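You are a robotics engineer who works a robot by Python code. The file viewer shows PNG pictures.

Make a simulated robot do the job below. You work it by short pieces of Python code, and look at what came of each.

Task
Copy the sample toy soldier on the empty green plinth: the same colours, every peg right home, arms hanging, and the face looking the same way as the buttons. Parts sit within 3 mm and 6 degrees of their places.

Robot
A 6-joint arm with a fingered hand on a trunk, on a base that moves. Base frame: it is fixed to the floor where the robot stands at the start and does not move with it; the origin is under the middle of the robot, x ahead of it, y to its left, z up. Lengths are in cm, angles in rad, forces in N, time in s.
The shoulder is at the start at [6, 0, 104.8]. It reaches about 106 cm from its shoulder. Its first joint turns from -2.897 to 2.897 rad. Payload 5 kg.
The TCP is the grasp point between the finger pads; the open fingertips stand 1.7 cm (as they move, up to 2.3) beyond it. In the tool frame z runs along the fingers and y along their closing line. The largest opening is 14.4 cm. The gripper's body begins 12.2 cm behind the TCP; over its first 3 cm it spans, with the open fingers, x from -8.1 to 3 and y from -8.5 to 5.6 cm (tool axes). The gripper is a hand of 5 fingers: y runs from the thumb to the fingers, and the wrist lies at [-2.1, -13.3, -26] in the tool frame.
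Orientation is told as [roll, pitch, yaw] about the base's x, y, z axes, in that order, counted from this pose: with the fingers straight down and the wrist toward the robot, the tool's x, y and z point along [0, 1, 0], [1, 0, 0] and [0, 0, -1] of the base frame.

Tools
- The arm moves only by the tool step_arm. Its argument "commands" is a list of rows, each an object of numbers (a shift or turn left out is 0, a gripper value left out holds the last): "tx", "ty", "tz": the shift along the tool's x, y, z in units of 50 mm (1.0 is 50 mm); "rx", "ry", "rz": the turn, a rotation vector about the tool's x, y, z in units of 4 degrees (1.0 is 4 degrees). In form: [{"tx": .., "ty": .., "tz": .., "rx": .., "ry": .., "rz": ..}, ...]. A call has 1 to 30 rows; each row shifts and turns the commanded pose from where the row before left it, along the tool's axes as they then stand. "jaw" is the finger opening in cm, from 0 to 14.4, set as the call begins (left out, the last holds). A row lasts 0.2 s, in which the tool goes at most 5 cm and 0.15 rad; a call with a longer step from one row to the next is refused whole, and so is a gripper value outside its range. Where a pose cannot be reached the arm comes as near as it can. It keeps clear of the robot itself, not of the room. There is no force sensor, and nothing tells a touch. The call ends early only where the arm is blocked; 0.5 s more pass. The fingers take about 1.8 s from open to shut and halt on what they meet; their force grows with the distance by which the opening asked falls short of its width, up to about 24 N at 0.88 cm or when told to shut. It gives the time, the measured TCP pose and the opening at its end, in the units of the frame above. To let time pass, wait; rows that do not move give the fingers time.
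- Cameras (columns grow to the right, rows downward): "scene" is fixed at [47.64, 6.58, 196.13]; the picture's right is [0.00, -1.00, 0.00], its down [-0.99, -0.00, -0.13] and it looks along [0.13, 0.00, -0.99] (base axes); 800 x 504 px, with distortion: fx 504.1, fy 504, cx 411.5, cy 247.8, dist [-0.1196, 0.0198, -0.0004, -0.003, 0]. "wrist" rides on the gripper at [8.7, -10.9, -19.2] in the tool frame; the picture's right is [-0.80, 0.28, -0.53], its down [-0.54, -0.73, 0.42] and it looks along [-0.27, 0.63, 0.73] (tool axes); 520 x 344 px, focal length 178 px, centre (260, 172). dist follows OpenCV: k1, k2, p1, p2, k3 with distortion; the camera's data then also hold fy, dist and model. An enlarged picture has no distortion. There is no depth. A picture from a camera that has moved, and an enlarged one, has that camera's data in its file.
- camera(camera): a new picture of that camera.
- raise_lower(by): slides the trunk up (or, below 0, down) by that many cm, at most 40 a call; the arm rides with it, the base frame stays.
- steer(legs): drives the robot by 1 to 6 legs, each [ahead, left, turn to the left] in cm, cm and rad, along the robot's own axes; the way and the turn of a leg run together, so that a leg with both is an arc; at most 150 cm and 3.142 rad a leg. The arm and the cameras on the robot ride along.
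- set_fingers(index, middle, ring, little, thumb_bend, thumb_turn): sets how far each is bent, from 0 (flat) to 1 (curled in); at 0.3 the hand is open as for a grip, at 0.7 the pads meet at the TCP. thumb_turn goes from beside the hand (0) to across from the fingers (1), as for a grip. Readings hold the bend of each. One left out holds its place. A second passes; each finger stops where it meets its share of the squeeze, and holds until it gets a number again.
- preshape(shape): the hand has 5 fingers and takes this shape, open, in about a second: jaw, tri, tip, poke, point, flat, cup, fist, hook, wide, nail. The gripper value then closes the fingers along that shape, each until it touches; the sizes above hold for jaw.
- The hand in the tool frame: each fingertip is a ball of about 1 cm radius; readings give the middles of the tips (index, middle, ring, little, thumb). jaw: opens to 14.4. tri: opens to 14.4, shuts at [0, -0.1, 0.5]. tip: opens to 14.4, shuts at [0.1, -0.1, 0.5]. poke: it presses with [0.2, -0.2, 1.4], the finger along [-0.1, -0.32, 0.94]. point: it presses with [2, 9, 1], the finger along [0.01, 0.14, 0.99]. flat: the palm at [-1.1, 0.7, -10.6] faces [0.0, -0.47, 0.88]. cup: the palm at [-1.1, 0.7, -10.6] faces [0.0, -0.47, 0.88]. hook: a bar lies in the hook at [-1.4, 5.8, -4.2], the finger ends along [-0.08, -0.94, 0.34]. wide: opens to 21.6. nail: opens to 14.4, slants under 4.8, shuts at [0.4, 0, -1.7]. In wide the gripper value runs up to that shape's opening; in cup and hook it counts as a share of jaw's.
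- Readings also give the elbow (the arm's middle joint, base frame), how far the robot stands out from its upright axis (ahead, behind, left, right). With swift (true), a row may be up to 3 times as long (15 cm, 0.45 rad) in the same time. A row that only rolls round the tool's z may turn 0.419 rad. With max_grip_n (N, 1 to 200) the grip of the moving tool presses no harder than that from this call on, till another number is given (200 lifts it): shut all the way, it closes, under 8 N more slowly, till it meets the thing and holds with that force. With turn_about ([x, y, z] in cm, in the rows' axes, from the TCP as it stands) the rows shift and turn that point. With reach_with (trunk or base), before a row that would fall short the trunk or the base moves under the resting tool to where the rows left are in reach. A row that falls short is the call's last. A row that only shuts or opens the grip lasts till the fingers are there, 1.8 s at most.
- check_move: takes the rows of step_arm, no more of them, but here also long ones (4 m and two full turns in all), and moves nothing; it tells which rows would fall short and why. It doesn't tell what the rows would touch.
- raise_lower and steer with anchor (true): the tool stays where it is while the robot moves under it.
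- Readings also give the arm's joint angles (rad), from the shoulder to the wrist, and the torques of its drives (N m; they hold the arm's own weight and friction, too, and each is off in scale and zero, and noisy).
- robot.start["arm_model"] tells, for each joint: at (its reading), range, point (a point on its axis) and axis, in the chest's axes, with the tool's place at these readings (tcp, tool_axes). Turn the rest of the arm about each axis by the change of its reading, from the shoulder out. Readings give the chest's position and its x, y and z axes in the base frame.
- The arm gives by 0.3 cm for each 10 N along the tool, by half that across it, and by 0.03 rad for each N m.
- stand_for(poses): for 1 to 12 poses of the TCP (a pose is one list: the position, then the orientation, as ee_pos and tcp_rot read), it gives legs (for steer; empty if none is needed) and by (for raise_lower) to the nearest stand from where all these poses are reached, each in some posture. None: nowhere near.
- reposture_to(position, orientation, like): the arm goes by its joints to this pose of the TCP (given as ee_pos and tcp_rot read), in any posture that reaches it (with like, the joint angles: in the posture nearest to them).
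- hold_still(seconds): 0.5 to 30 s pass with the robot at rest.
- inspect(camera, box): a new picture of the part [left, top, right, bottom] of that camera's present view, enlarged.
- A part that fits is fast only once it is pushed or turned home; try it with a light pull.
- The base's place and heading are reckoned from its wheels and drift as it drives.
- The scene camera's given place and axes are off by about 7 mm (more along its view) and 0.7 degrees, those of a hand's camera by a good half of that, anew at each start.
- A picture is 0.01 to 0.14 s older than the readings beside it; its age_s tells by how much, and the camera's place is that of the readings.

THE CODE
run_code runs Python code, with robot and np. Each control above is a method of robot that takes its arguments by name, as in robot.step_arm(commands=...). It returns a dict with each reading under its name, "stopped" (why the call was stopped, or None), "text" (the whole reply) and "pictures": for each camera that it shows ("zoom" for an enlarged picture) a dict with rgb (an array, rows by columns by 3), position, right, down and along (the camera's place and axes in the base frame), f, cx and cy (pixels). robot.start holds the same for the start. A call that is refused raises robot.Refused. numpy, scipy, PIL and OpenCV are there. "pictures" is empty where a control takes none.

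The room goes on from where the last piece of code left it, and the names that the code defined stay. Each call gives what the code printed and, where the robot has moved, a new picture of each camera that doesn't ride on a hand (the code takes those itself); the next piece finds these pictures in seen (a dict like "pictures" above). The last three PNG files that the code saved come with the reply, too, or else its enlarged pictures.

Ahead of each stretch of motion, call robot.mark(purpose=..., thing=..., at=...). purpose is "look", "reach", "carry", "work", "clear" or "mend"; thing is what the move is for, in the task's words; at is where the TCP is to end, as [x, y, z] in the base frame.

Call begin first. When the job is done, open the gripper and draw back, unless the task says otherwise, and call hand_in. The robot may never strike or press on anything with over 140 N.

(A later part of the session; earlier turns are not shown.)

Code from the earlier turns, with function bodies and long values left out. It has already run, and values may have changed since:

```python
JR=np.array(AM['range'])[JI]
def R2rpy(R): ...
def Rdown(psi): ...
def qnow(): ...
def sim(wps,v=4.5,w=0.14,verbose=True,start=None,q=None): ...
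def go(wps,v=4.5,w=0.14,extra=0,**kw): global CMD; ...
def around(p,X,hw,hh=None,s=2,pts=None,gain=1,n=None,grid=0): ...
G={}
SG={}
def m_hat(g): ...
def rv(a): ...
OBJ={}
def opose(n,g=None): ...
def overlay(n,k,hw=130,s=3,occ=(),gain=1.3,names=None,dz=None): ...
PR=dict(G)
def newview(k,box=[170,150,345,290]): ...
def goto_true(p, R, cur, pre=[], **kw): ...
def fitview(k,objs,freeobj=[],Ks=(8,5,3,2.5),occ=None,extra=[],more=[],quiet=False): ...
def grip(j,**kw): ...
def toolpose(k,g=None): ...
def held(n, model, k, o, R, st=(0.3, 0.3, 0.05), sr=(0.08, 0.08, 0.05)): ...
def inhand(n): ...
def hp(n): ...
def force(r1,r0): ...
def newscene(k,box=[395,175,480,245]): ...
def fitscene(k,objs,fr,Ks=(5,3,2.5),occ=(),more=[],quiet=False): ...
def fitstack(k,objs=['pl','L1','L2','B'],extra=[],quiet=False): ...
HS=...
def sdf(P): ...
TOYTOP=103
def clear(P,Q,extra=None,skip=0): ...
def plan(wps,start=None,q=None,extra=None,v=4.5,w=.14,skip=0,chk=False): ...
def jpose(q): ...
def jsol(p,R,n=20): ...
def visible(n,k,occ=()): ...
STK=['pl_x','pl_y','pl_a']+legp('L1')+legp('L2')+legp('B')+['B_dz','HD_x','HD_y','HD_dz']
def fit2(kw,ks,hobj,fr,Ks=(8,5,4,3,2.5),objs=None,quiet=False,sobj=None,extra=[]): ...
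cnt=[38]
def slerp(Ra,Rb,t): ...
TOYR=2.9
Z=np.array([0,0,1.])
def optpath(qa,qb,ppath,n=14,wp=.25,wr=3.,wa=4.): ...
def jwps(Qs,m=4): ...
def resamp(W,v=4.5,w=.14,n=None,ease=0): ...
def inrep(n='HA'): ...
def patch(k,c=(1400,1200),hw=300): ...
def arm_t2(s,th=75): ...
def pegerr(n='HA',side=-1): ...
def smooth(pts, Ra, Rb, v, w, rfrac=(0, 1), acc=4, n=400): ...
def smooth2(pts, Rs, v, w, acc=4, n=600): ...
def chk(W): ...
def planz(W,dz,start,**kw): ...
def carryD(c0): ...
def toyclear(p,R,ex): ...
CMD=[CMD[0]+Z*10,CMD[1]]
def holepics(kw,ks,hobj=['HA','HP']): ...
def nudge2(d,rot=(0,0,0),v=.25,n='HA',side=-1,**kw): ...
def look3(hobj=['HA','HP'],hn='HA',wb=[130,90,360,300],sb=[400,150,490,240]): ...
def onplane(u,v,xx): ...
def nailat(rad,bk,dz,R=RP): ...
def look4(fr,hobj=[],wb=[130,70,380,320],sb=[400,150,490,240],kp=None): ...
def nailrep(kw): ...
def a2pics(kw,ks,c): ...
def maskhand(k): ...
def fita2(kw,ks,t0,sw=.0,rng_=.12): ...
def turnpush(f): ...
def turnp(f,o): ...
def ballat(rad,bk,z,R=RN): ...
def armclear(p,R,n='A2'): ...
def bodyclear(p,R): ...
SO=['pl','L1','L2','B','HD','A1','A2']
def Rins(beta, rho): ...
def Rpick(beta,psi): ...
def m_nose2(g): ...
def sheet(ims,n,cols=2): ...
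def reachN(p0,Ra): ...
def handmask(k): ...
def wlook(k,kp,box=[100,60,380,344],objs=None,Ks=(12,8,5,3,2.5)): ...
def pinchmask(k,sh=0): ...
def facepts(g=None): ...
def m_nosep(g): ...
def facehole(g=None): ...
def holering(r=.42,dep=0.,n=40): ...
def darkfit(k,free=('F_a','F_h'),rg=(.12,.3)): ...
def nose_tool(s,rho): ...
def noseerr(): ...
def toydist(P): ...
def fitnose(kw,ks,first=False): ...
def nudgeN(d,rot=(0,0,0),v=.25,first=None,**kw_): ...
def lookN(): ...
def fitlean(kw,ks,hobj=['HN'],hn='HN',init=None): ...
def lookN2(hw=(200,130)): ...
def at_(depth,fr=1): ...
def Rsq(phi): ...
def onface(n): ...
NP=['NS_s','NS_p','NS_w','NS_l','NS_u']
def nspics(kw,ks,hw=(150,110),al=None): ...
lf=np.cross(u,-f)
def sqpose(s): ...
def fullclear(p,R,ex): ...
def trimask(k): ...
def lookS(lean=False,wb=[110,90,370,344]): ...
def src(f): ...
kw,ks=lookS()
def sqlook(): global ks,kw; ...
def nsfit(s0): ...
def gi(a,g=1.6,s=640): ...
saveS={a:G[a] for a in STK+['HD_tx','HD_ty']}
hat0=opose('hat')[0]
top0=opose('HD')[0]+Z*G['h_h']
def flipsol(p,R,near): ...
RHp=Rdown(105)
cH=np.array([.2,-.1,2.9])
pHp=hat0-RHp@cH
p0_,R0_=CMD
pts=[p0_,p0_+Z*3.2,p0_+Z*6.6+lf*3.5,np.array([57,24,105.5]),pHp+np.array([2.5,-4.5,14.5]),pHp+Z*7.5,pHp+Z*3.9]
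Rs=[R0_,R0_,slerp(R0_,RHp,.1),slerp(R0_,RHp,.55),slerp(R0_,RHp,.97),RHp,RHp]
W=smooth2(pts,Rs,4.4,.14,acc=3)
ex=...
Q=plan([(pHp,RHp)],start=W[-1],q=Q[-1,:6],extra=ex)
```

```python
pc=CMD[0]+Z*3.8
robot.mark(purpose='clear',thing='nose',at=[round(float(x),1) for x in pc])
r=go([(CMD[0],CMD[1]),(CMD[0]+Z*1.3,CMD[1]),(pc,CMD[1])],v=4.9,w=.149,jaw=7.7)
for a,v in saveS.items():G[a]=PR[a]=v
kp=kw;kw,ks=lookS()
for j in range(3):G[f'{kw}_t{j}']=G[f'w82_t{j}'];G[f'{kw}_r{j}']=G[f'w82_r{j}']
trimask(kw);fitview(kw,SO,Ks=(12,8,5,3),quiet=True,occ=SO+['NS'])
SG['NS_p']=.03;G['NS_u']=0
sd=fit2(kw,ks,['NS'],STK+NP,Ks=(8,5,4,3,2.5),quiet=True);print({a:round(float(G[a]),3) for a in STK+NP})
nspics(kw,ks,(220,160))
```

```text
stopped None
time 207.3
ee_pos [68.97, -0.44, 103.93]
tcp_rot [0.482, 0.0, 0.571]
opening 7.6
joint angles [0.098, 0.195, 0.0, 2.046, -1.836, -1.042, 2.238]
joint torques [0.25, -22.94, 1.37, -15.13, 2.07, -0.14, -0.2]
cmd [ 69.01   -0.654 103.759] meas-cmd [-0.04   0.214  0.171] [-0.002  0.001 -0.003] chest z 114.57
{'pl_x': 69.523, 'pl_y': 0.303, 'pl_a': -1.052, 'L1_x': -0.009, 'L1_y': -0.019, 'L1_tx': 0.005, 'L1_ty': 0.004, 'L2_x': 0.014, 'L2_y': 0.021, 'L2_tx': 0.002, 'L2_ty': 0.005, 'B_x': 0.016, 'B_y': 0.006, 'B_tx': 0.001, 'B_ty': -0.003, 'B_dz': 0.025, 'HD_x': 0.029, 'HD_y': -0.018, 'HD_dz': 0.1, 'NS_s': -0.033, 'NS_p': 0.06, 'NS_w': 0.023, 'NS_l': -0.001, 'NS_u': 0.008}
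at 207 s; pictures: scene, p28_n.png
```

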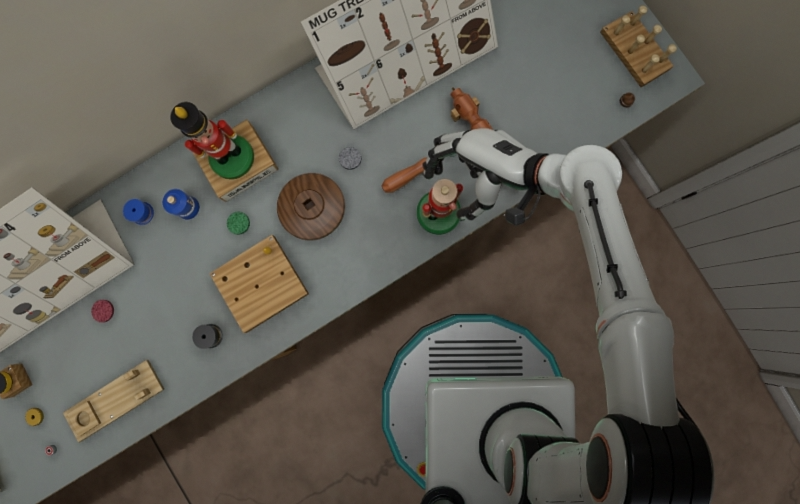

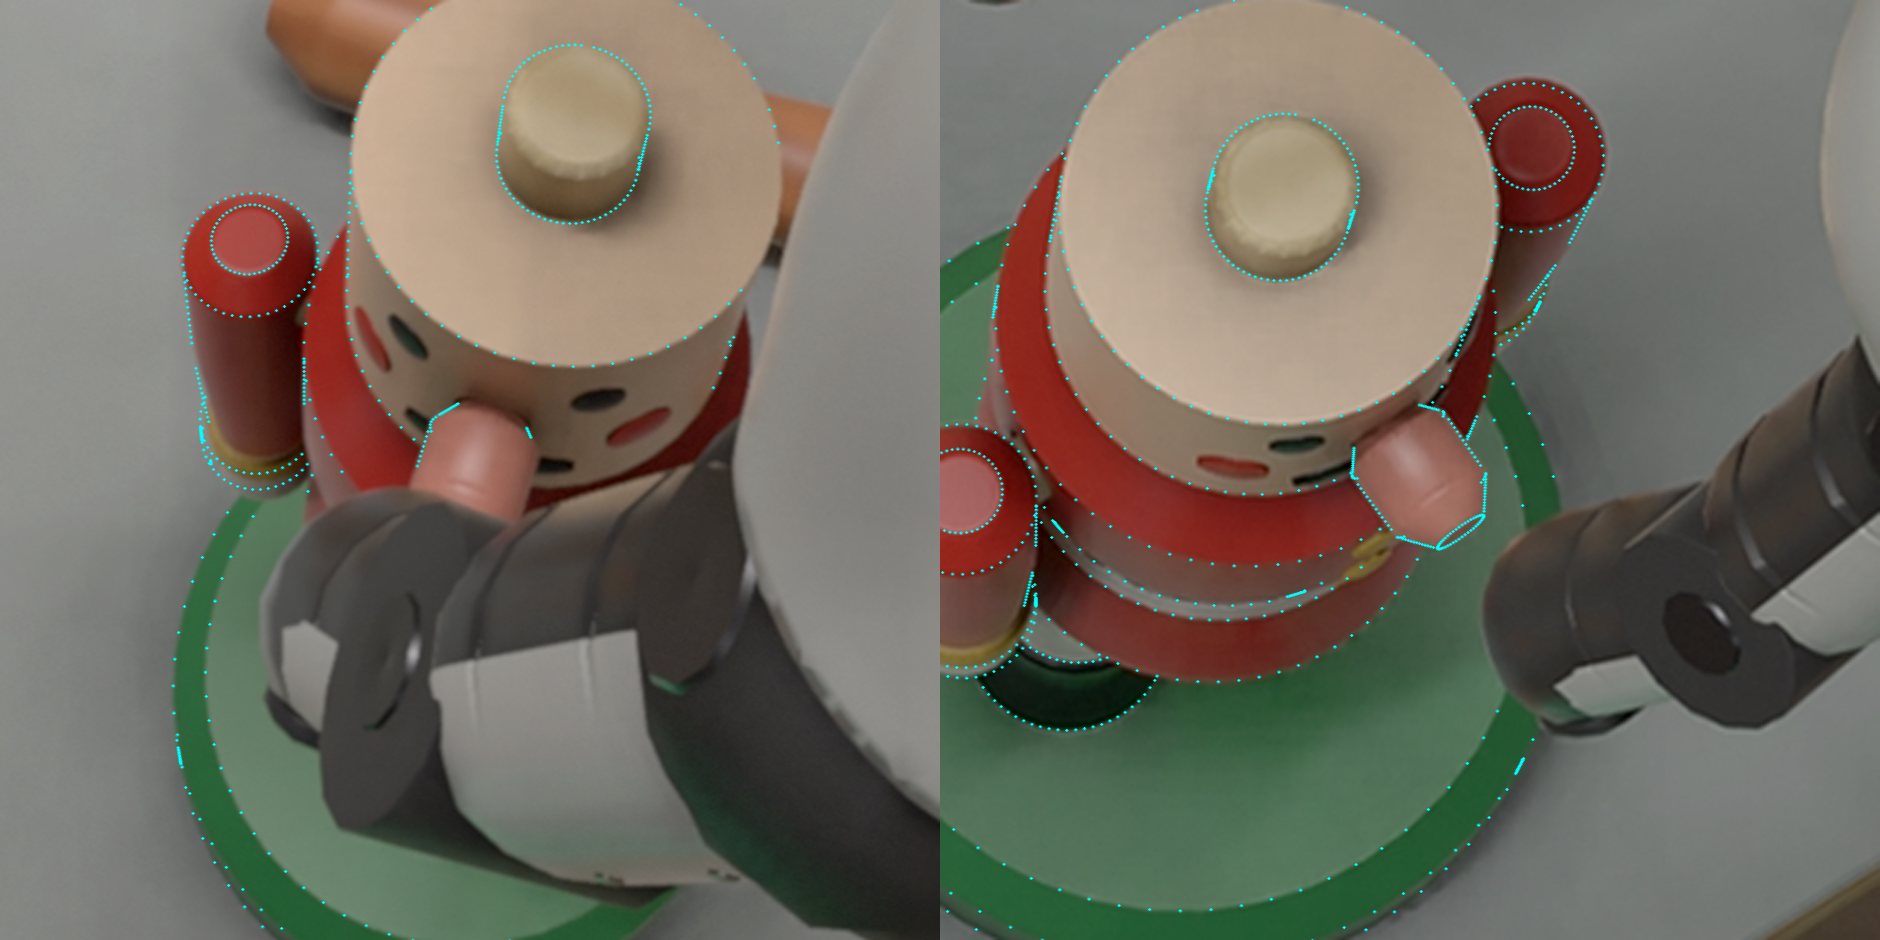

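```python
p0_,R0_=CMD
pts=[p0_,p0_+Z*2.8+lf*3.2,np.array([57,24,105.]),pHp+np.array([2.5,-4.5,14.5]),pHp+Z*7.5,pHp+Z*3.9]
Rs=[R0_,slerp(R0_,RHp,.08),slerp(R0_,RHp,.55),slerp(R0_,RHp,.97),RHp,RHp]
W=smooth2(pts,Rs,4.4,.14,acc=3)
cl=[round(toyclear(p_,R_,np.vstack([ex,HS[9:]])).min(),2) for p_,R_ in W[:6]];print(cl)
Q=plan(W,v=4.9,w=.149,extra=ex,skip=3)
assert min(cl)>1.2 and Q[:,6].max()<.05
robot.mark(purpose='reach',thing='black hat',at=[round(float(x),1) for x in pHp])
r=go(W,v=4.9,w=.149)
kp=kw;kw=f'w{cnt[0]}';cnt[0]+=1;newview(kw,[100,60,380,344]);trimask(kw)
ims=[overlay('hat',kw,hw=300,s=1.5)];sheet(ims,'h.png',1)
```

```text
[np.float64(1.32), np.float64(2.75), np.float64(5.3), np.float64(8.2), np.float64(10.29), np.float64(12.73)]
rows 20 max err 0.00 max dq 0.10 min|q5| 0.61 end [-1.133  0.799  1.474 -2.092 -0.606  1.879]
{'table': (5.0, 19, 25), 'board': (3.4, 19, 26), 'hat': (1.0, 19, 1)}
stopped None
time 212.3
ee_pos [40.93, 53.5, 86.93]
tcp_rot [0.002, 0.0, 1.834]
opening 7.61
joint angles [-1.131, 0.794, 0.0, 1.48, -2.087, -0.611, 1.876]
joint torques [-0.01, -36.85, 1.59, -14.7, 1.3, 0.57, -0.01]
cmd [40.88  53.532 86.916] meas-cmd [ 0.05  -0.032  0.014] [-0.001  0.002  0.001] chest z 114.5
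at 212 s; pictures: scene, p29_h.png
```

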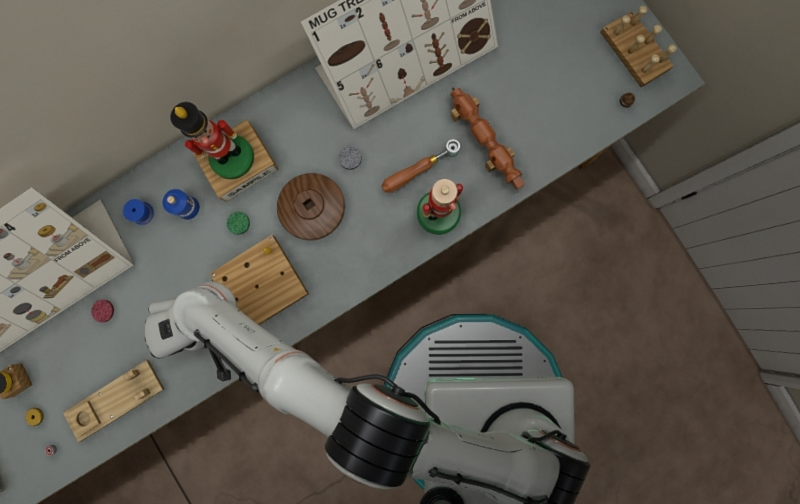

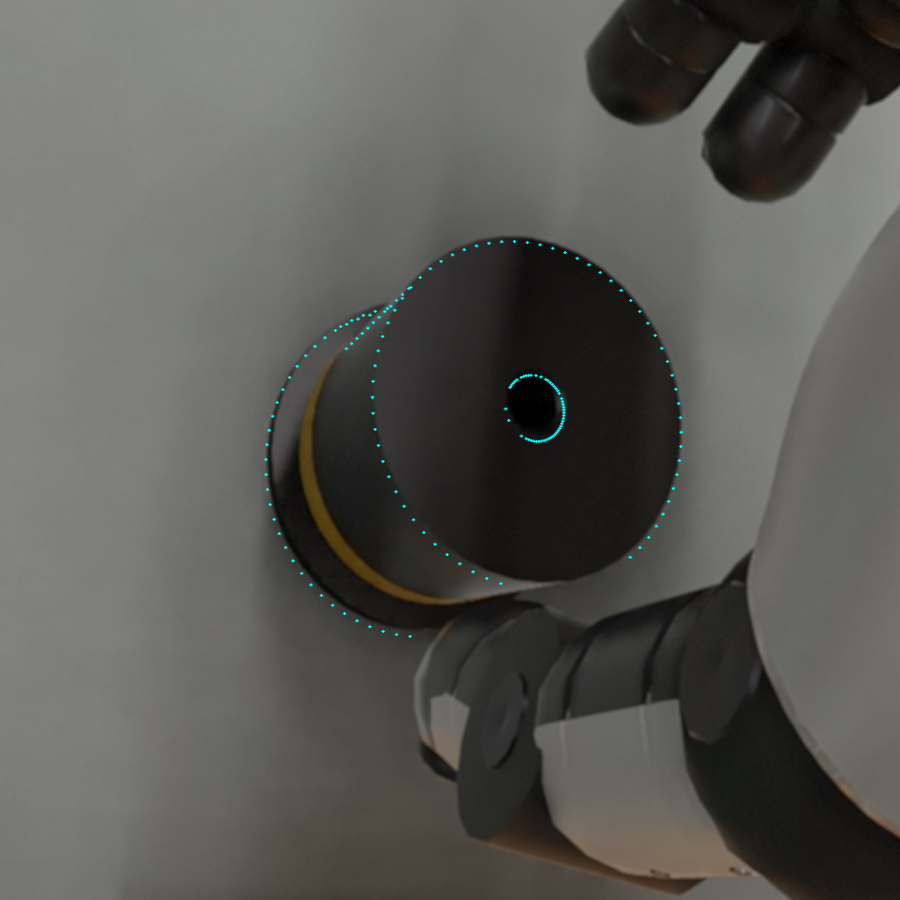

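```python
fitview(kw,['hat'],Ks=(10,6,4,3));x,R=toolpose(kw);print('tool',x,R2rpy(R),'hat in tool',R.T@(hat0-x))
kH=kw
ks=f'sv{cnt[0]-1}';newscene(ks,[400,160,490,245])
fitstack(ks,SO,['HD_x','HD_y'],quiet=True);print({a:round(float(G[a]),3) for a in STK})
print({a:(round(float(G[a]),3),SG[a]) for a in hp('A1')+hp('A2') if a in G})
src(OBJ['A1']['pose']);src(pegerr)
pts=[]
for n in SO+['NS']:
    p_,uv,nr,ok=visible(n,ks,SO+['NS']);pts.append((uv[ok],(0,255,255)))
sheet([around(p_,opose('B')[0]+Z*4,230,s=2,pts=pts,gain=1.4),overlay('hat',kw,hw=230,s=2)],'t.png',2)
```

```text
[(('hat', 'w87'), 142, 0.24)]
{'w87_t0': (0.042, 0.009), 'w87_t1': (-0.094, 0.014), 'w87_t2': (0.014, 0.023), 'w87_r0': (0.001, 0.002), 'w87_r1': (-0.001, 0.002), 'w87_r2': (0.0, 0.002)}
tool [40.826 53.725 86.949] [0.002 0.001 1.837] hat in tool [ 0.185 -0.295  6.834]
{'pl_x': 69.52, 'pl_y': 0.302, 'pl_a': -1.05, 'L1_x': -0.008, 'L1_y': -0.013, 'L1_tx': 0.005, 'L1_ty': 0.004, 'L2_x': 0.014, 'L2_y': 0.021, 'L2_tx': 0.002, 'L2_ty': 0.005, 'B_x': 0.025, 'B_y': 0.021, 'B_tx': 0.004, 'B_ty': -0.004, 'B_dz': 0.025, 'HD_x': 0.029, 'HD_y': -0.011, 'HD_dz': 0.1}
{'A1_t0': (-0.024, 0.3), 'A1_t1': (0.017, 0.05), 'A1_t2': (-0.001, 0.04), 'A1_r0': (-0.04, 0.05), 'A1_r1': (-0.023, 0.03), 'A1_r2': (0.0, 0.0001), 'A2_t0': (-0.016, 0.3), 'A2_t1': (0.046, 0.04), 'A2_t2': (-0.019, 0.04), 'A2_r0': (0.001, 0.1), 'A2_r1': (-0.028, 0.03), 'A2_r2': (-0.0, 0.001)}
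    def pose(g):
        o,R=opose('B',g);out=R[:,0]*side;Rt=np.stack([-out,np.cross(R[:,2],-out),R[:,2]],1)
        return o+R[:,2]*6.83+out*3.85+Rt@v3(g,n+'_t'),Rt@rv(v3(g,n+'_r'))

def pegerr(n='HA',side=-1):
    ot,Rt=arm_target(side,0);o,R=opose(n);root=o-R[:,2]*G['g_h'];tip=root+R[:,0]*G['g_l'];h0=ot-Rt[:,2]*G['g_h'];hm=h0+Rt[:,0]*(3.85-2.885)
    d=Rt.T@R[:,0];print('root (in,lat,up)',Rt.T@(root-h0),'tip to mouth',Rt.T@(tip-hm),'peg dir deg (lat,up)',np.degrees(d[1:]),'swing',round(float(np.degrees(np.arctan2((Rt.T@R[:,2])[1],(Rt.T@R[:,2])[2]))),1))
at 212 s; pictures: p30_t.png
```

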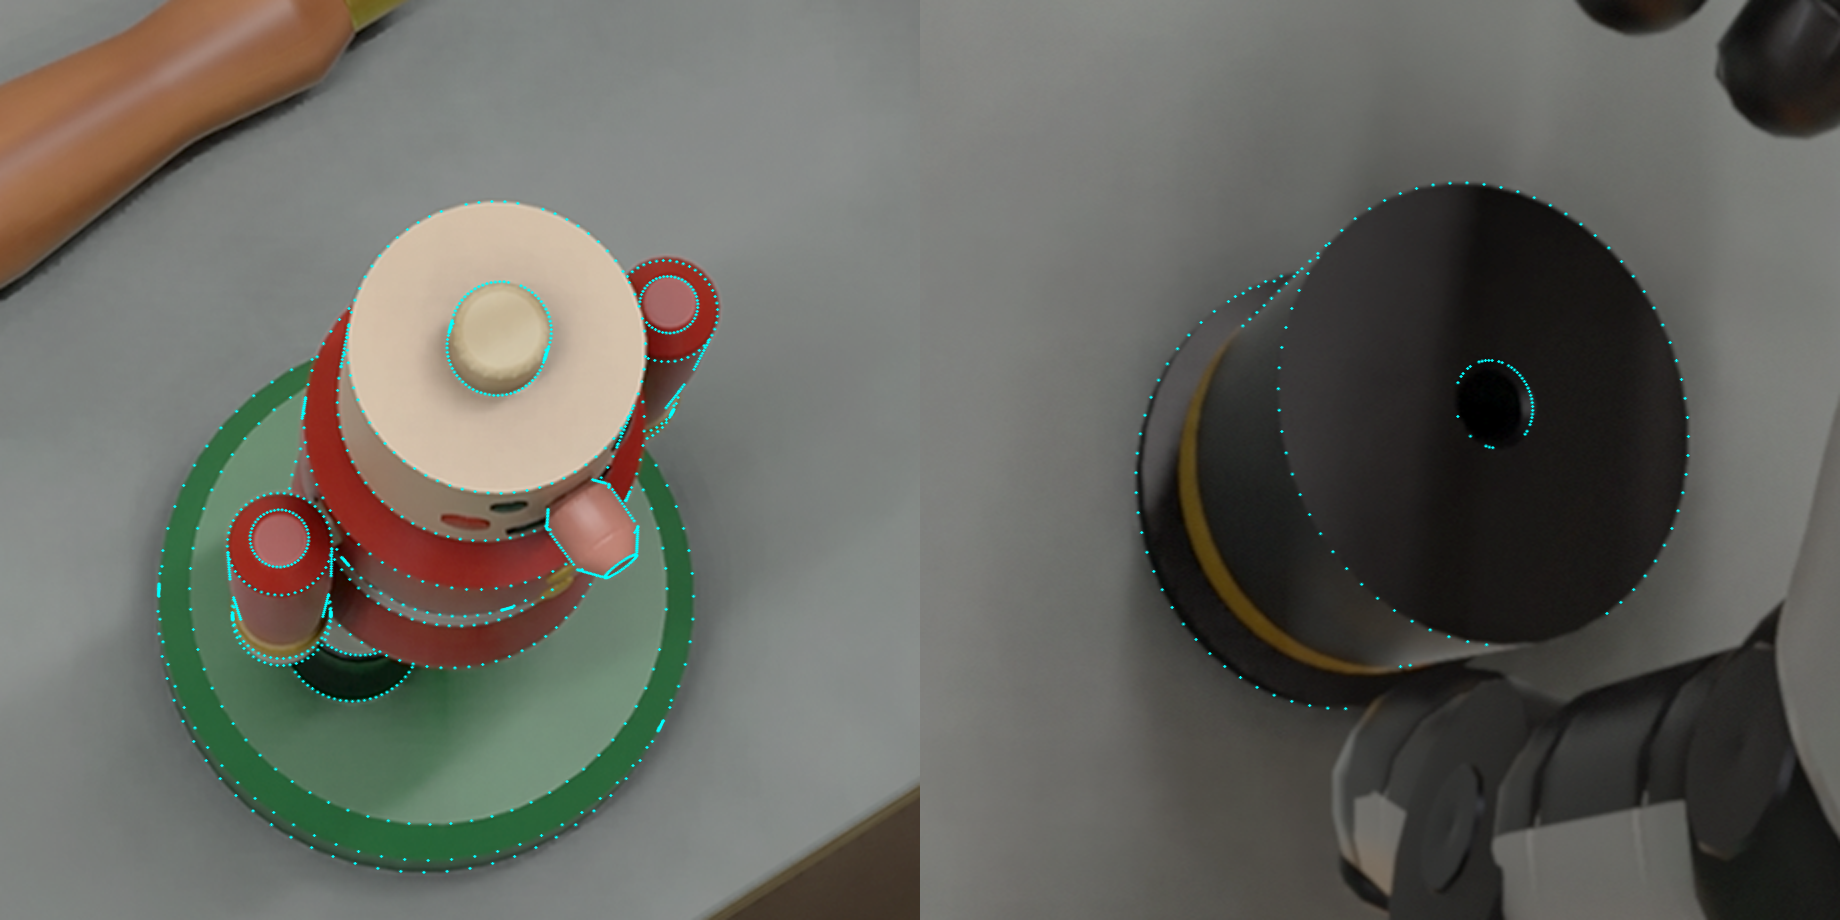

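```python
cH=np.array([.22,-.15,2.85]);pHp=hat0-RHp@cH
r=goto_true(pHp,RHp,toolpose(kw),v=2.,jaw=6.8)
r=grip(3.0,max_grip_n=12)
kp=kw;kw=f'w{cnt[0]}';cnt[0]+=1;newview(kw,[100,60,380,344])
for j in range(3):G[f'{kw}_t{j}']=PR[f'{kw}_t{j}']=G[f'{kp}_t{j}'];G[f'{kw}_r{j}']=PR[f'{kw}_r{j}']=G[f'{kp}_r{j}']
trimask(kw);x,R=toolpose(kw)
held('HT',m_hat,kw,R.T@(hat0-x),R.T,st=(.3,.3,.1),sr=(.03,.03,.03))
fitscene(kw,['HT'],hp('HT'),Ks=(10,6,4,3),occ=['HT']);print(inhand('HT')[0],inhand('HT')[1][:,2],opose('HT')[0]-hat0)
sheet([overlay('HT',kw,hw=300,s=1.5)],'h.png',1)
```

```text
stopped None
time 213.2
ee_pos [41.12, 53.31, 82.89]
tcp_rot [-0.004, 0.004, 1.825]
opening 6.92
joint angles [-1.133, 0.853, 0.0, 1.484, -2.018, -0.553, 1.766]
joint torques [-0.43, -36.63, 1.12, -14.76, 1.1, 0.42, -0.01]
cmd [40.94  53.391 82.932] meas-cmd [ 0.18  -0.081 -0.042] [-0.004 -0.003 -0.003] chest z 114.5
stopped None
time 214.7
ee_pos [41.1, 53.32, 82.9]
tcp_rot [-0.004, 0.004, 1.827]
opening 4.36
bend [0.58, 0.59, 0.99, 1.0, 0.58, 1.0]
fingertips [[1.13, 3.16, 0.66], [-1.15, 2.96, 0.61], [-3.47, -0.97, -8.66], [-5.04, -1.06, -9.56], [-0.07, -3.39, 0.42]]
joint torques [0.03, -36.79, 1.59, -14.69, 1.11, 0.36, 0.06]
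[(('HT', 'w88'), 113, 0.25)]
{'HT_t0': (0.302, 0.01), 'HT_t1': (-0.107, 0.019), 'HT_t2': (2.836, 0.032), 'HT_r0': (0.006, 0.004), 'HT_r1': (0.0, 0.003), 'HT_r2': (-0.0, 0.03)}
[ 0.302 -0.107  2.836] [-0.005  0.003 -1.   ] [ 0.068 -0.153  0.151]
at 215 s; pictures: scene, p31_h.png
```

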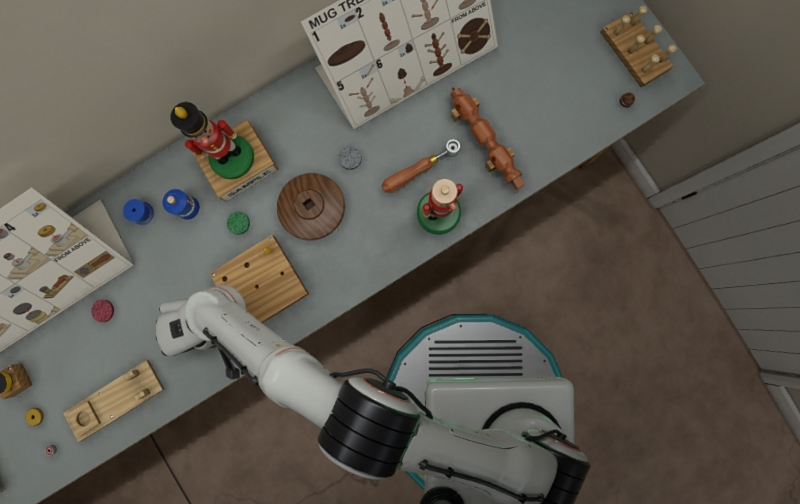

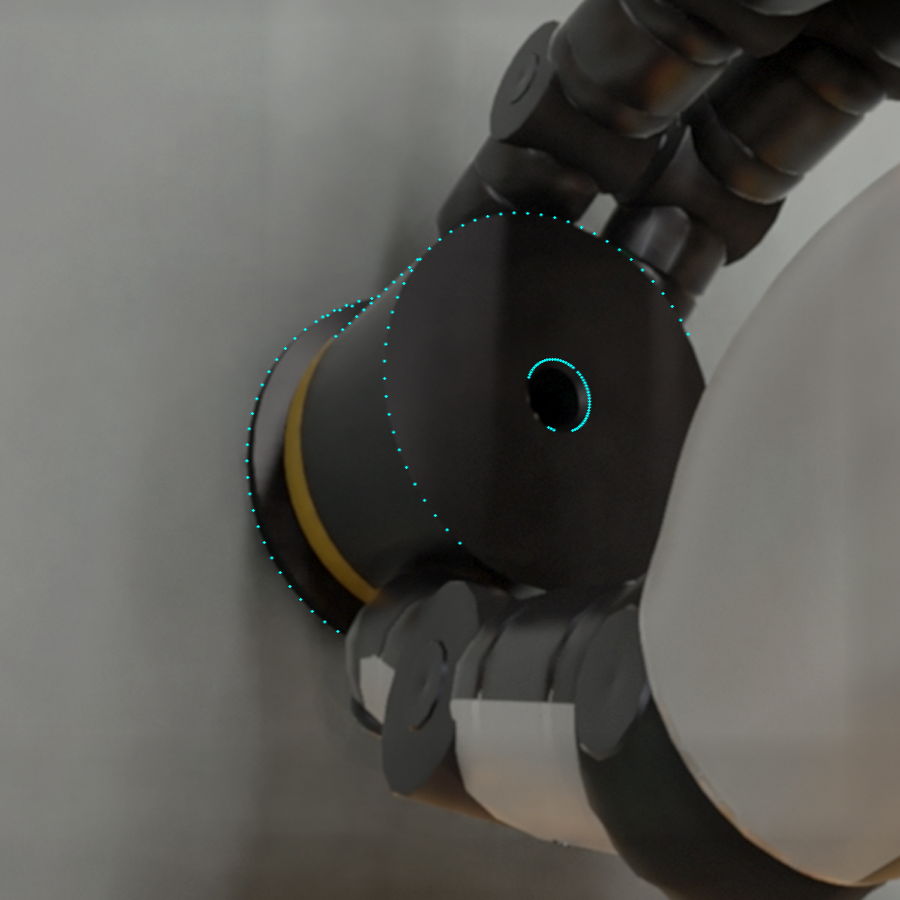

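```python
def headtop():
    o,R=opose('HD');return o+R[:,2]*G['h_h'],R
RHq=Rdown(65);top0=headtop()[0];print(top0)
oh_,Rh_=inhand('HT')
pHq=top0-RHq@oh_
off=np.array([-.1,-.15,0])   # commanded minus true pose near the toy
p0_,R0_=CMD
pts=[p0_,p0_+Z*4.5,p0_+np.array([3.5,-7.5,15]),np.array([57,23,108.5]),pHq+off+np.array([-2.6,5,6.3]),pHq+off+Z*2.7]
Rs=[R0_,R0_,slerp(R0_,RHq,.15),slerp(R0_,RHq,.6),slerp(R0_,RHq,.95),RHq]
W=smooth2(pts,Rs,4.2,.14,acc=4)
exh=np.array([[.3+2.5*np.cos(a),-.1+2.5*np.sin(a),2.7,.3] for a in np.arange(0,6.28,.3)]+[[.3,-.1,2.7,.3]])
print([(np.round(p_-pHq,1).tolist(),round(float(toyclear(p_,R_,exh).min()),1)) for p_,R_ in W[-7:]])
Q=plan(W,v=4.9,w=.149,extra=exh,skip=1);chk(W)
```

```text
[ 69.524   0.268 101.701]
[([-7.4, 13.3, 7.1], 12.3), ([-5.4, 9.7, 7.4], 9.5), ([-3.4, 6.1, 6.8], 6.6), ([-2.0, 3.5, 5.5], 4.3), ([-1.0, 1.6, 4.2], 2.9), ([-0.4, 0.4, 3.2], 1.9), ([-0.1, -0.1, 2.7], 1.5)]
rows 22 max err 0.00 max dq 0.10 min|q5| 0.57 end [-0.044  0.12   1.943 -2.108 -1.053  1.904]
{'table': (2.2, 1, 41), 'board': (4.7, 1, 36), 'toy': (1.2, 21, 26), 'hat': (-2.0, 1, 42)}
every row is in reach
fingertips at the last pose, as now bent (base frame): [[69.9, 3.5, 106.7], [72.0, 2.3, 106.7], [72.4, -2.3, 116.0], [73.8, -3.0, 116.8], [68.2, -3.0, 106.9]]
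at 215 s; pictures: scene
```

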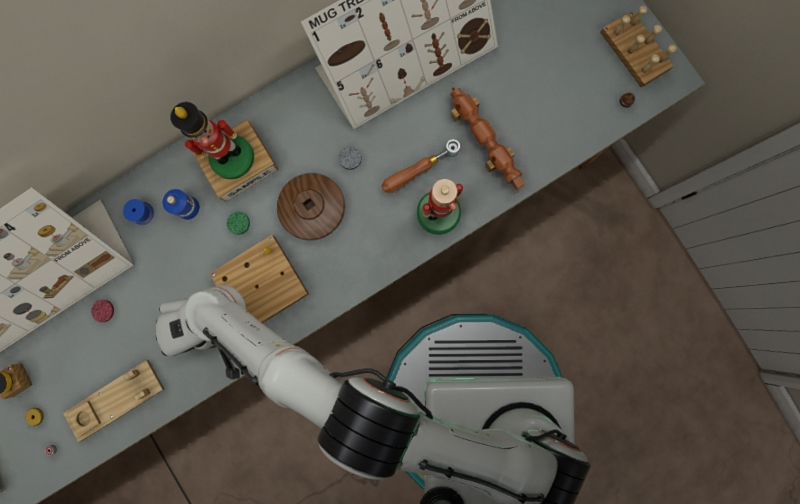

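```python
robot.mark(purpose='carry',thing='black hat',at=[round(float(x),1) for x in pHq])
r=go(W,v=4.9,w=.149)
TO=SO+['NS']
def hatlook(kp=None,fr=[]):
    global kw,ks
    kw,ks=lookS()
    if kp:
        for j in range(3):G[f'{kw}_t{j}']=G[f'{kp}_t{j}'];G[f'{kw}_r{j}']=G[f'{kp}_r{j}']
    trimask(kw);OBJ['HT']['k']=kw
    for a in hp('HT'):PR[a]=G[a]
    fitview(kw,TO,Ks=(14,10,6,4,3),occ=TO+['HT'],quiet=True)
    fit2(kw,ks,['HT'],hp('HT')+fr,objs=TO,Ks=(8,5,4,3,2.5))
    x,R=toolpose(kw);o,Ro=opose('HT');t,Rt=headtop()
    print('tool',x,R2rpy(R),'inhand',inhand('HT')[0],inhand('HT')[1][:,2]);print('hat-top',o-t,'axis',Ro[:,2],'head axis',Rt[:,2])
def pics2(X,al,hw=(260,200)):
    ims=[]
    for k,h in zip((kw,ks),hw):
        pts=[]
        for n in al:
            p,uv,nr,ok=visible(n,k,al);pts.append((uv[ok],(0,255,255)))
        ims.append(around(p,X,h,s=470/h,pts=pts,gain=1.6))
    sheet(ims,'n.png',2)
hatlook();pics2(top0,TO+['HT'])
```

```text
stopped None
time 220.1
ee_pos [69.67, 0.13, 107.42]
tcp_rot [-0.006, 0.004, 1.135]
opening 4.31
joint angles [-0.047, 0.11, 0.0, 1.951, -2.115, -1.047, 1.906]
joint torques [0.13, -21.69, 1.32, -16.71, 1.89, 0.71, -0.01]
cmd [ 69.743   0.088 107.237] meas-cmd [-0.073  0.042  0.183] [-0.006 -0.004  0.001] chest z 114.51
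[(('pl', 'w89'), 141, 0.22), (('L1', 'w89'), 57, 0.22), (('L2', 'w89'), 46, 0.6), (('B', 'w89'), 181, 0.56), (('HD', 'w89'), 69, 0.52), (('A1', 'w89'), 209, 0.82), (('A2', 'w89'), 177, 0.7), (('NS', 'w89'), 143, 0.37), (('HT', 'w89'), 112, 0.26), (('pl', 'sv89'), 167, 0.12), (('L1', 'sv89'), 36, 0.07), (('B', 'sv89'), 143, 0.26), (('HD', 'sv89'), 45, 0.21), (('A1', 'sv89'), 226, 0.6), (('A2', 'sv89'), 24, 0.55), (('NS', 'sv89'), 134, 0.24), (('HT', 'sv89'), 126, 0.21)]
{'w89_t0': (0.023, 0.009), 'w89_t1': (0.027, 0.005), 'w89_t2': (0.003, 0.019), 'w89_r0': (0.001, 0.0), 'w89_r1': (0.0, 0.0), 'w89_r2': (-0.0, 0.001), 'HT_t0': (0.336, 0.007), 'HT_t1': (-0.134, 0.01), 'HT_t2': (2.785, 0.017), 'HT_r0': (0.005, 0.002), 'HT_r1': (-0.003, 0.002), 'HT_r2': (-0.006, 0.029)}
tool [ 69.791   0.249 107.252] [-0.005  0.005  1.134] inhand [ 0.336 -0.134  2.785] [-0.001  0.002 -1.   ]
hat-top [-0.087 -0.017  2.766] axis [-0.001  0.008  1.   ] head axis [-0.004 -0.004  1.   ]
at 220 s; pictures: scene, p32_n.png
```

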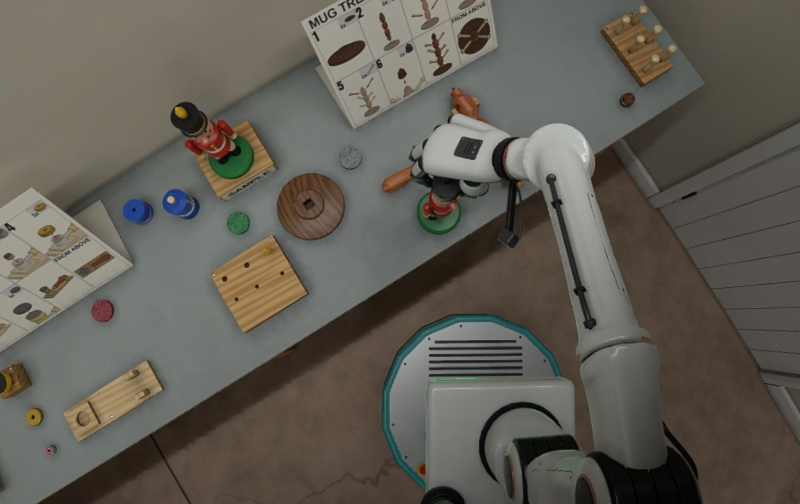

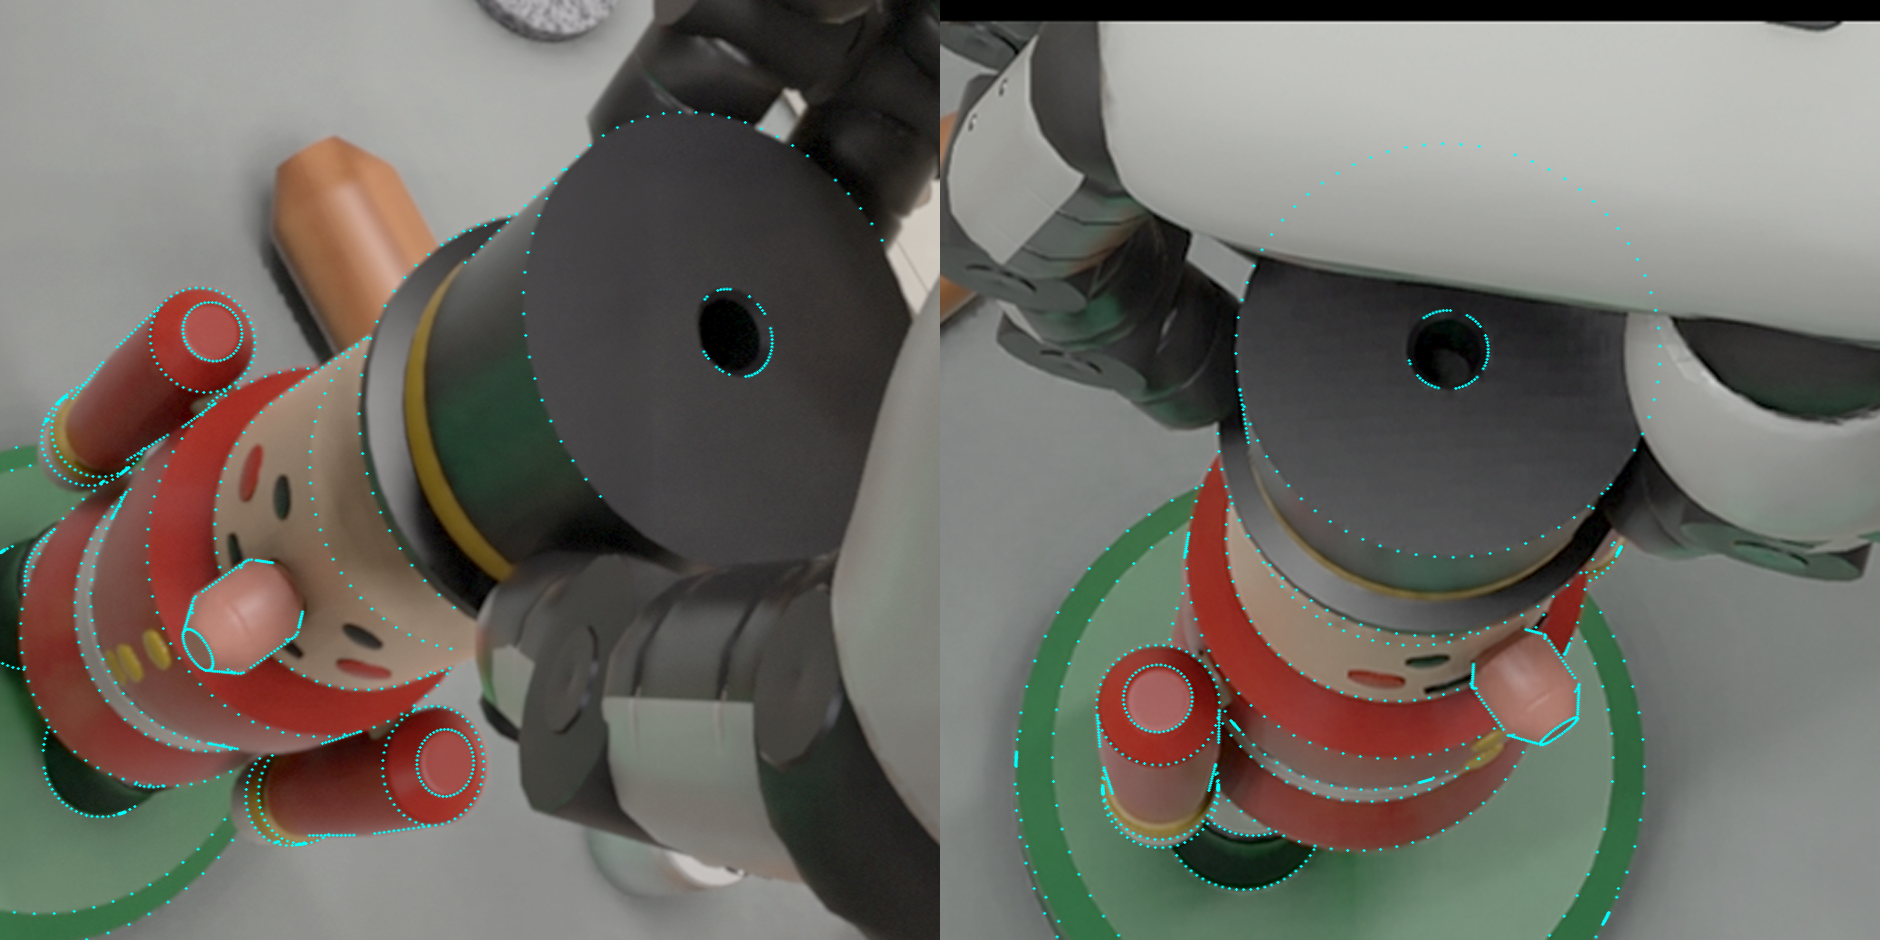

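```python
def hat_to(h,ax=np.array([-.002,-.001,1.]),lat=1.):
    x,R=toolpose(kw);o,Ro=opose('HT');t,_=headtop();ax=ax/np.linalg.norm(ax)
    D=rv(np.cross(Ro[:,2],ax));tgt=t+ax*h;tgt[:2]=o[:2]+lat*(tgt[:2]-o[:2])
    return tgt+D@(x-o),D@R
p_,R_=hat_to(.75);p1,R1_=hat_to(1.5)
r0=goto_true(p_,R_,toolpose(kw),pre=[(p1,R1_)],v=1.3)
hatlook(kw);pics2(top0,TO+['HT'])
```

```text
stopped None
time 220.9
ee_pos [69.71, 0.18, 105.22]
tcp_rot [-0.002, -0.003, 1.134]
opening 4.31
joint angles [-0.044, 0.134, 0.0, 1.977, -2.087, -1.009, 1.843]
joint torques [-0.61, -23.04, 1.29, -15.62, 1.79, 0.55, 0.1]
cmd [ 69.827   0.081 105.222] meas-cmd [-0.117  0.099 -0.002] [-0.007 -0.002 -0.   ] chest z 114.51
[(('pl', 'w90'), 142, 0.16), (('L1', 'w90'), 59, 0.17), (('L2', 'w90'), 54, 0.55), (('B', 'w90'), 182, 0.56), (('HD', 'w90'), 30, 1.71), (('A1', 'w90'), 204, 0.98), (('A2', 'w90'), 131, 0.65), (('NS', 'w90'), 139, 0.94), (('HT', 'w90'), 103, 0.4), (('pl', 'sv90'), 167, 0.12), (('L1', 'sv90'), 36, 0.05), (('B', 'sv90'), 141, 0.37), (('HD', 'sv90'), 22, 1.7), (('A1', 'sv90'), 224, 0.5), (('A2', 'sv90'), 10, 0.83), (('NS', 'sv90'), 127, 0.98), (('HT', 'sv90'), 123, 0.34)]
{'w90_t0': (0.086, 0.009), 'w90_t1': (0.061, 0.006), 'w90_t2': (0.14, 0.019), 'w90_r0': (-0.0, 0.0), 'w90_r1': (0.0, 0.0), 'w90_r2': (0.003, 0.001), 'HT_t0': (0.33, 0.008), 'HT_t1': (-0.129, 0.011), 'HT_t2': (2.792, 0.018), 'HT_r0': (0.006, 0.002), 'HT_r1': (-0.007, 0.002), 'HT_r2': (-0.006, 0.03)}
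tool [ 69.774   0.295 105.276] [ 0.    -0.002  1.138] inhand [ 0.33  -0.129  2.792] [ 0.002  0.002 -1.   ]
hat-top [-0.102  0.053  0.783] axis [-0.002  0.001  1.   ] head axis [-0.004 -0.004  1.   ]
at 221 s; pictures: scene, p33_n.png
```

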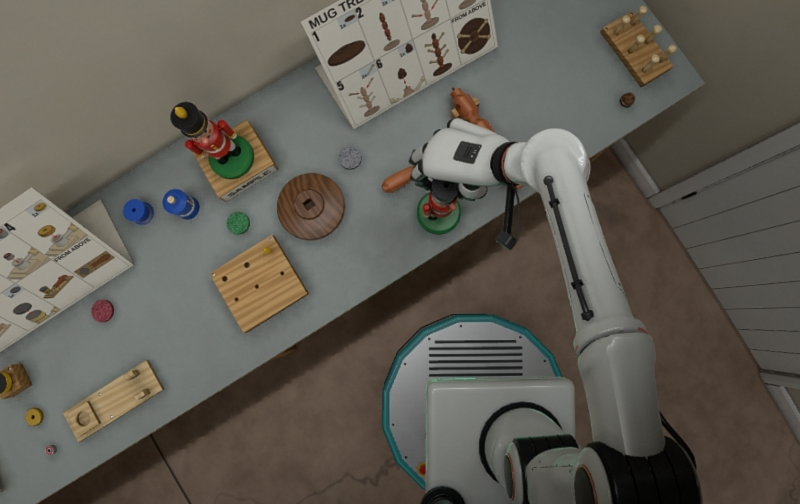

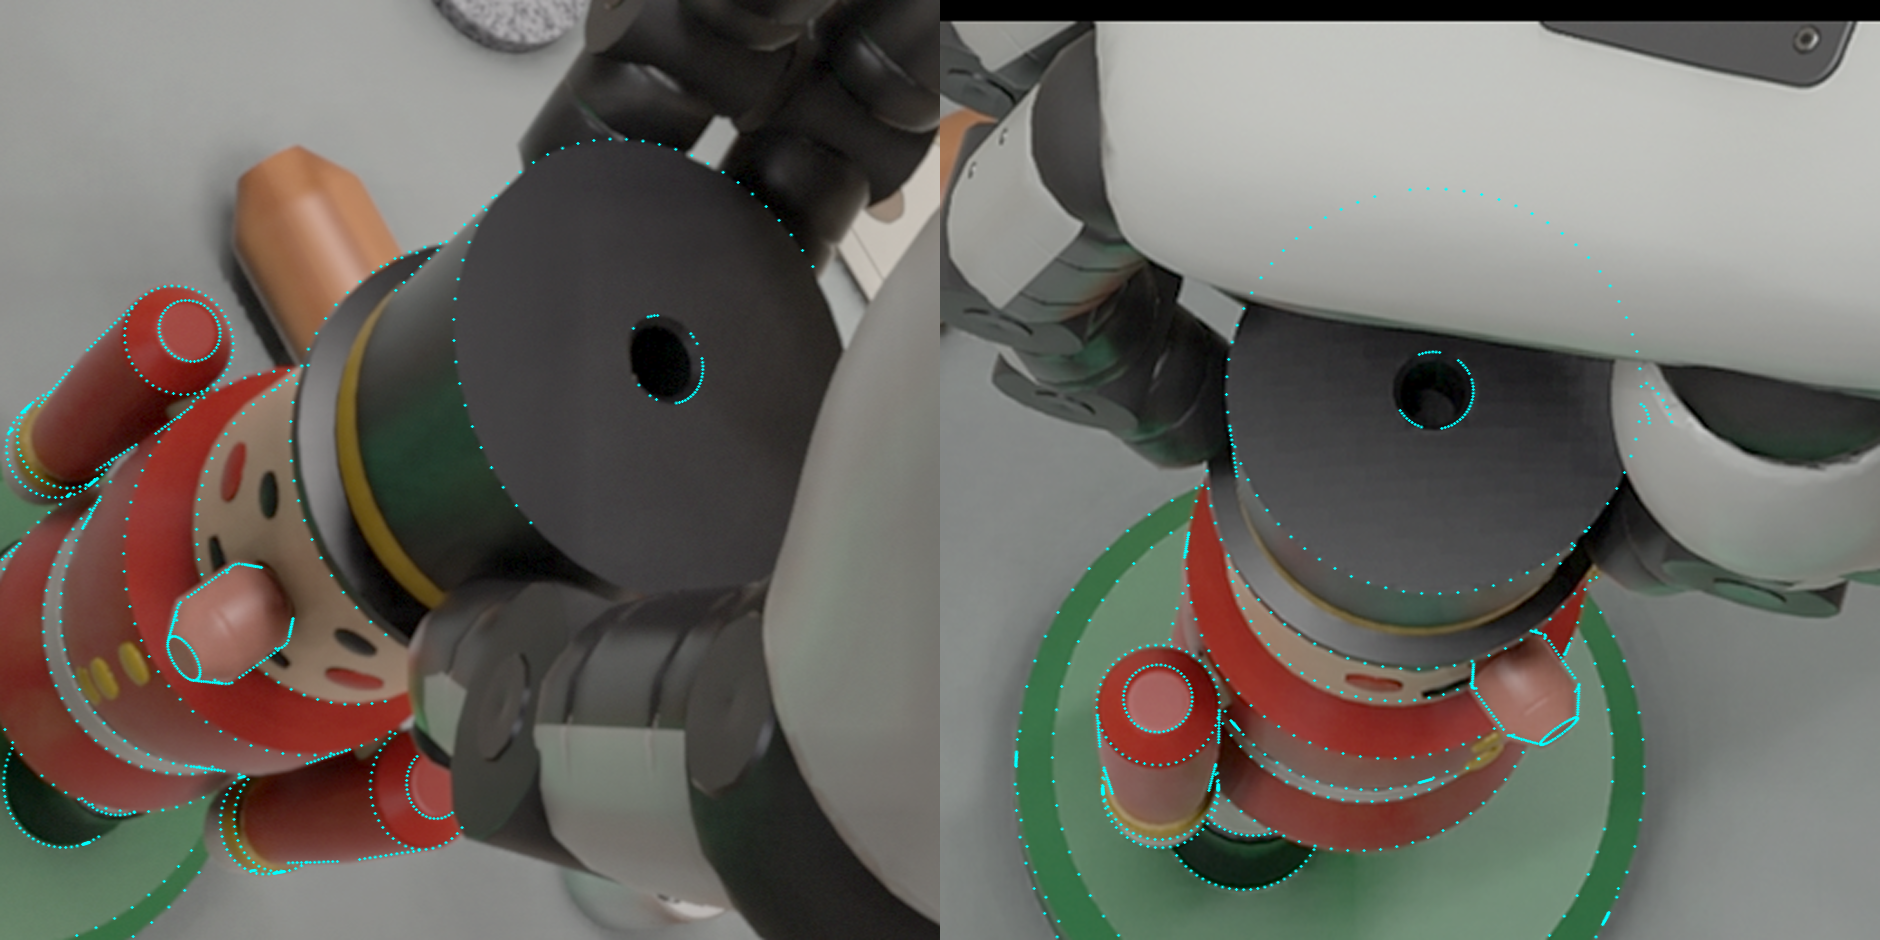

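```python
robot.mark(purpose='work',thing='black hat',at=[round(float(x),1) for x in pHq])
p_,R_=hat_to(-.45)
r1=goto_true(p_,R_,toolpose(kw),v=.5,extra=1)
print('force',force(r1,r0))
for a in STK:PR[a]=G[a]
hatlook(kw,fr=['B_tx','B_ty','B_x','B_y','HD_x','HD_y','HD_dz']);pics2(top0,TO+['HT'])
```

```text
stopped None
time 222.4
ee_pos [69.88, 0.01, 104.4]
tcp_rot [0.002, -0.013, 1.132]
opening 4.31
joint angles [-0.038, 0.152, 0.0, 1.984, -2.066, -0.993, 1.806]
joint torques [-0.46, -19.1, 1.12, -13.58, 1.02, 0.3, -0.03]
cmd [ 69.93    0.023 103.989] meas-cmd [-0.05  -0.013  0.411] [ 0.002 -0.003 -0.002] chest z 114.51
force [-1.844 -0.271  7.752]
[(('pl', 'w91'), 143, 0.19), (('L1', 'w91'), 60, 0.22), (('L2', 'w91'), 55, 0.39), (('B', 'w91'), 183, 0.61), (('HD', 'w91'), 30, 0.37), (('A1', 'w91'), 201, 0.75), (('A2', 'w91'), 126, 0.59), (('NS', 'w91'), 141, 0.48), (('HT', 'w91'), 107, 0.28), (('pl', 'sv91'), 166, 0.13), (('L1', 'sv91'), 36, 0.06), (('B', 'sv91'), 144, 0.18), (('HD', 'sv91'), 22, 0.06), (('A1', 'sv91'), 224, 0.68), (('A2', 'sv91'), 9, 0.65), (('NS', 'sv91'), 128, 0.27), (('HT', 'sv91'), 130, 0.22)]
{'w91_t0': (0.033, 0.009), 'w91_t1': (0.001, 0.007), 'w91_t2': (-0.066, 0.018), 'w91_r0': (0.001, 0.0), 'w91_r1': (0.0, 0.0), 'w91_r2': (0.0, 0.001), 'HT_t0': (0.382, 0.007), 'HT_t1': (-0.152, 0.011), 'HT_t2': (2.611, 0.019), 'HT_r0': (0.015, 0.002), 'HT_r1': (-0.004, 0.002), 'HT_r2': (-0.006, 0.03), 'B_tx': (-0.001, 0.001), 'B_ty': (-0.004, 0.001), 'B_x': (0.021, 0.004), 'B_y': (0.001, 0.004), 'HD_x': (0.006, 0.008), 'HD_y': (0.003, 0.005), 'HD_dz': (0.077, 0.02)}
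tool [ 69.934   0.259 104.353] [ 0.001 -0.011  1.131] inhand [ 0.382 -0.152  2.611] [ 0.     0.011 -1.   ]
hat-top [ 0.031 -0.001  0.063] axis [ 0.001 -0.001  1.   ] head axis [-0.004  0.001  1.   ]
at 222 s; pictures: scene, p34_n.png
```

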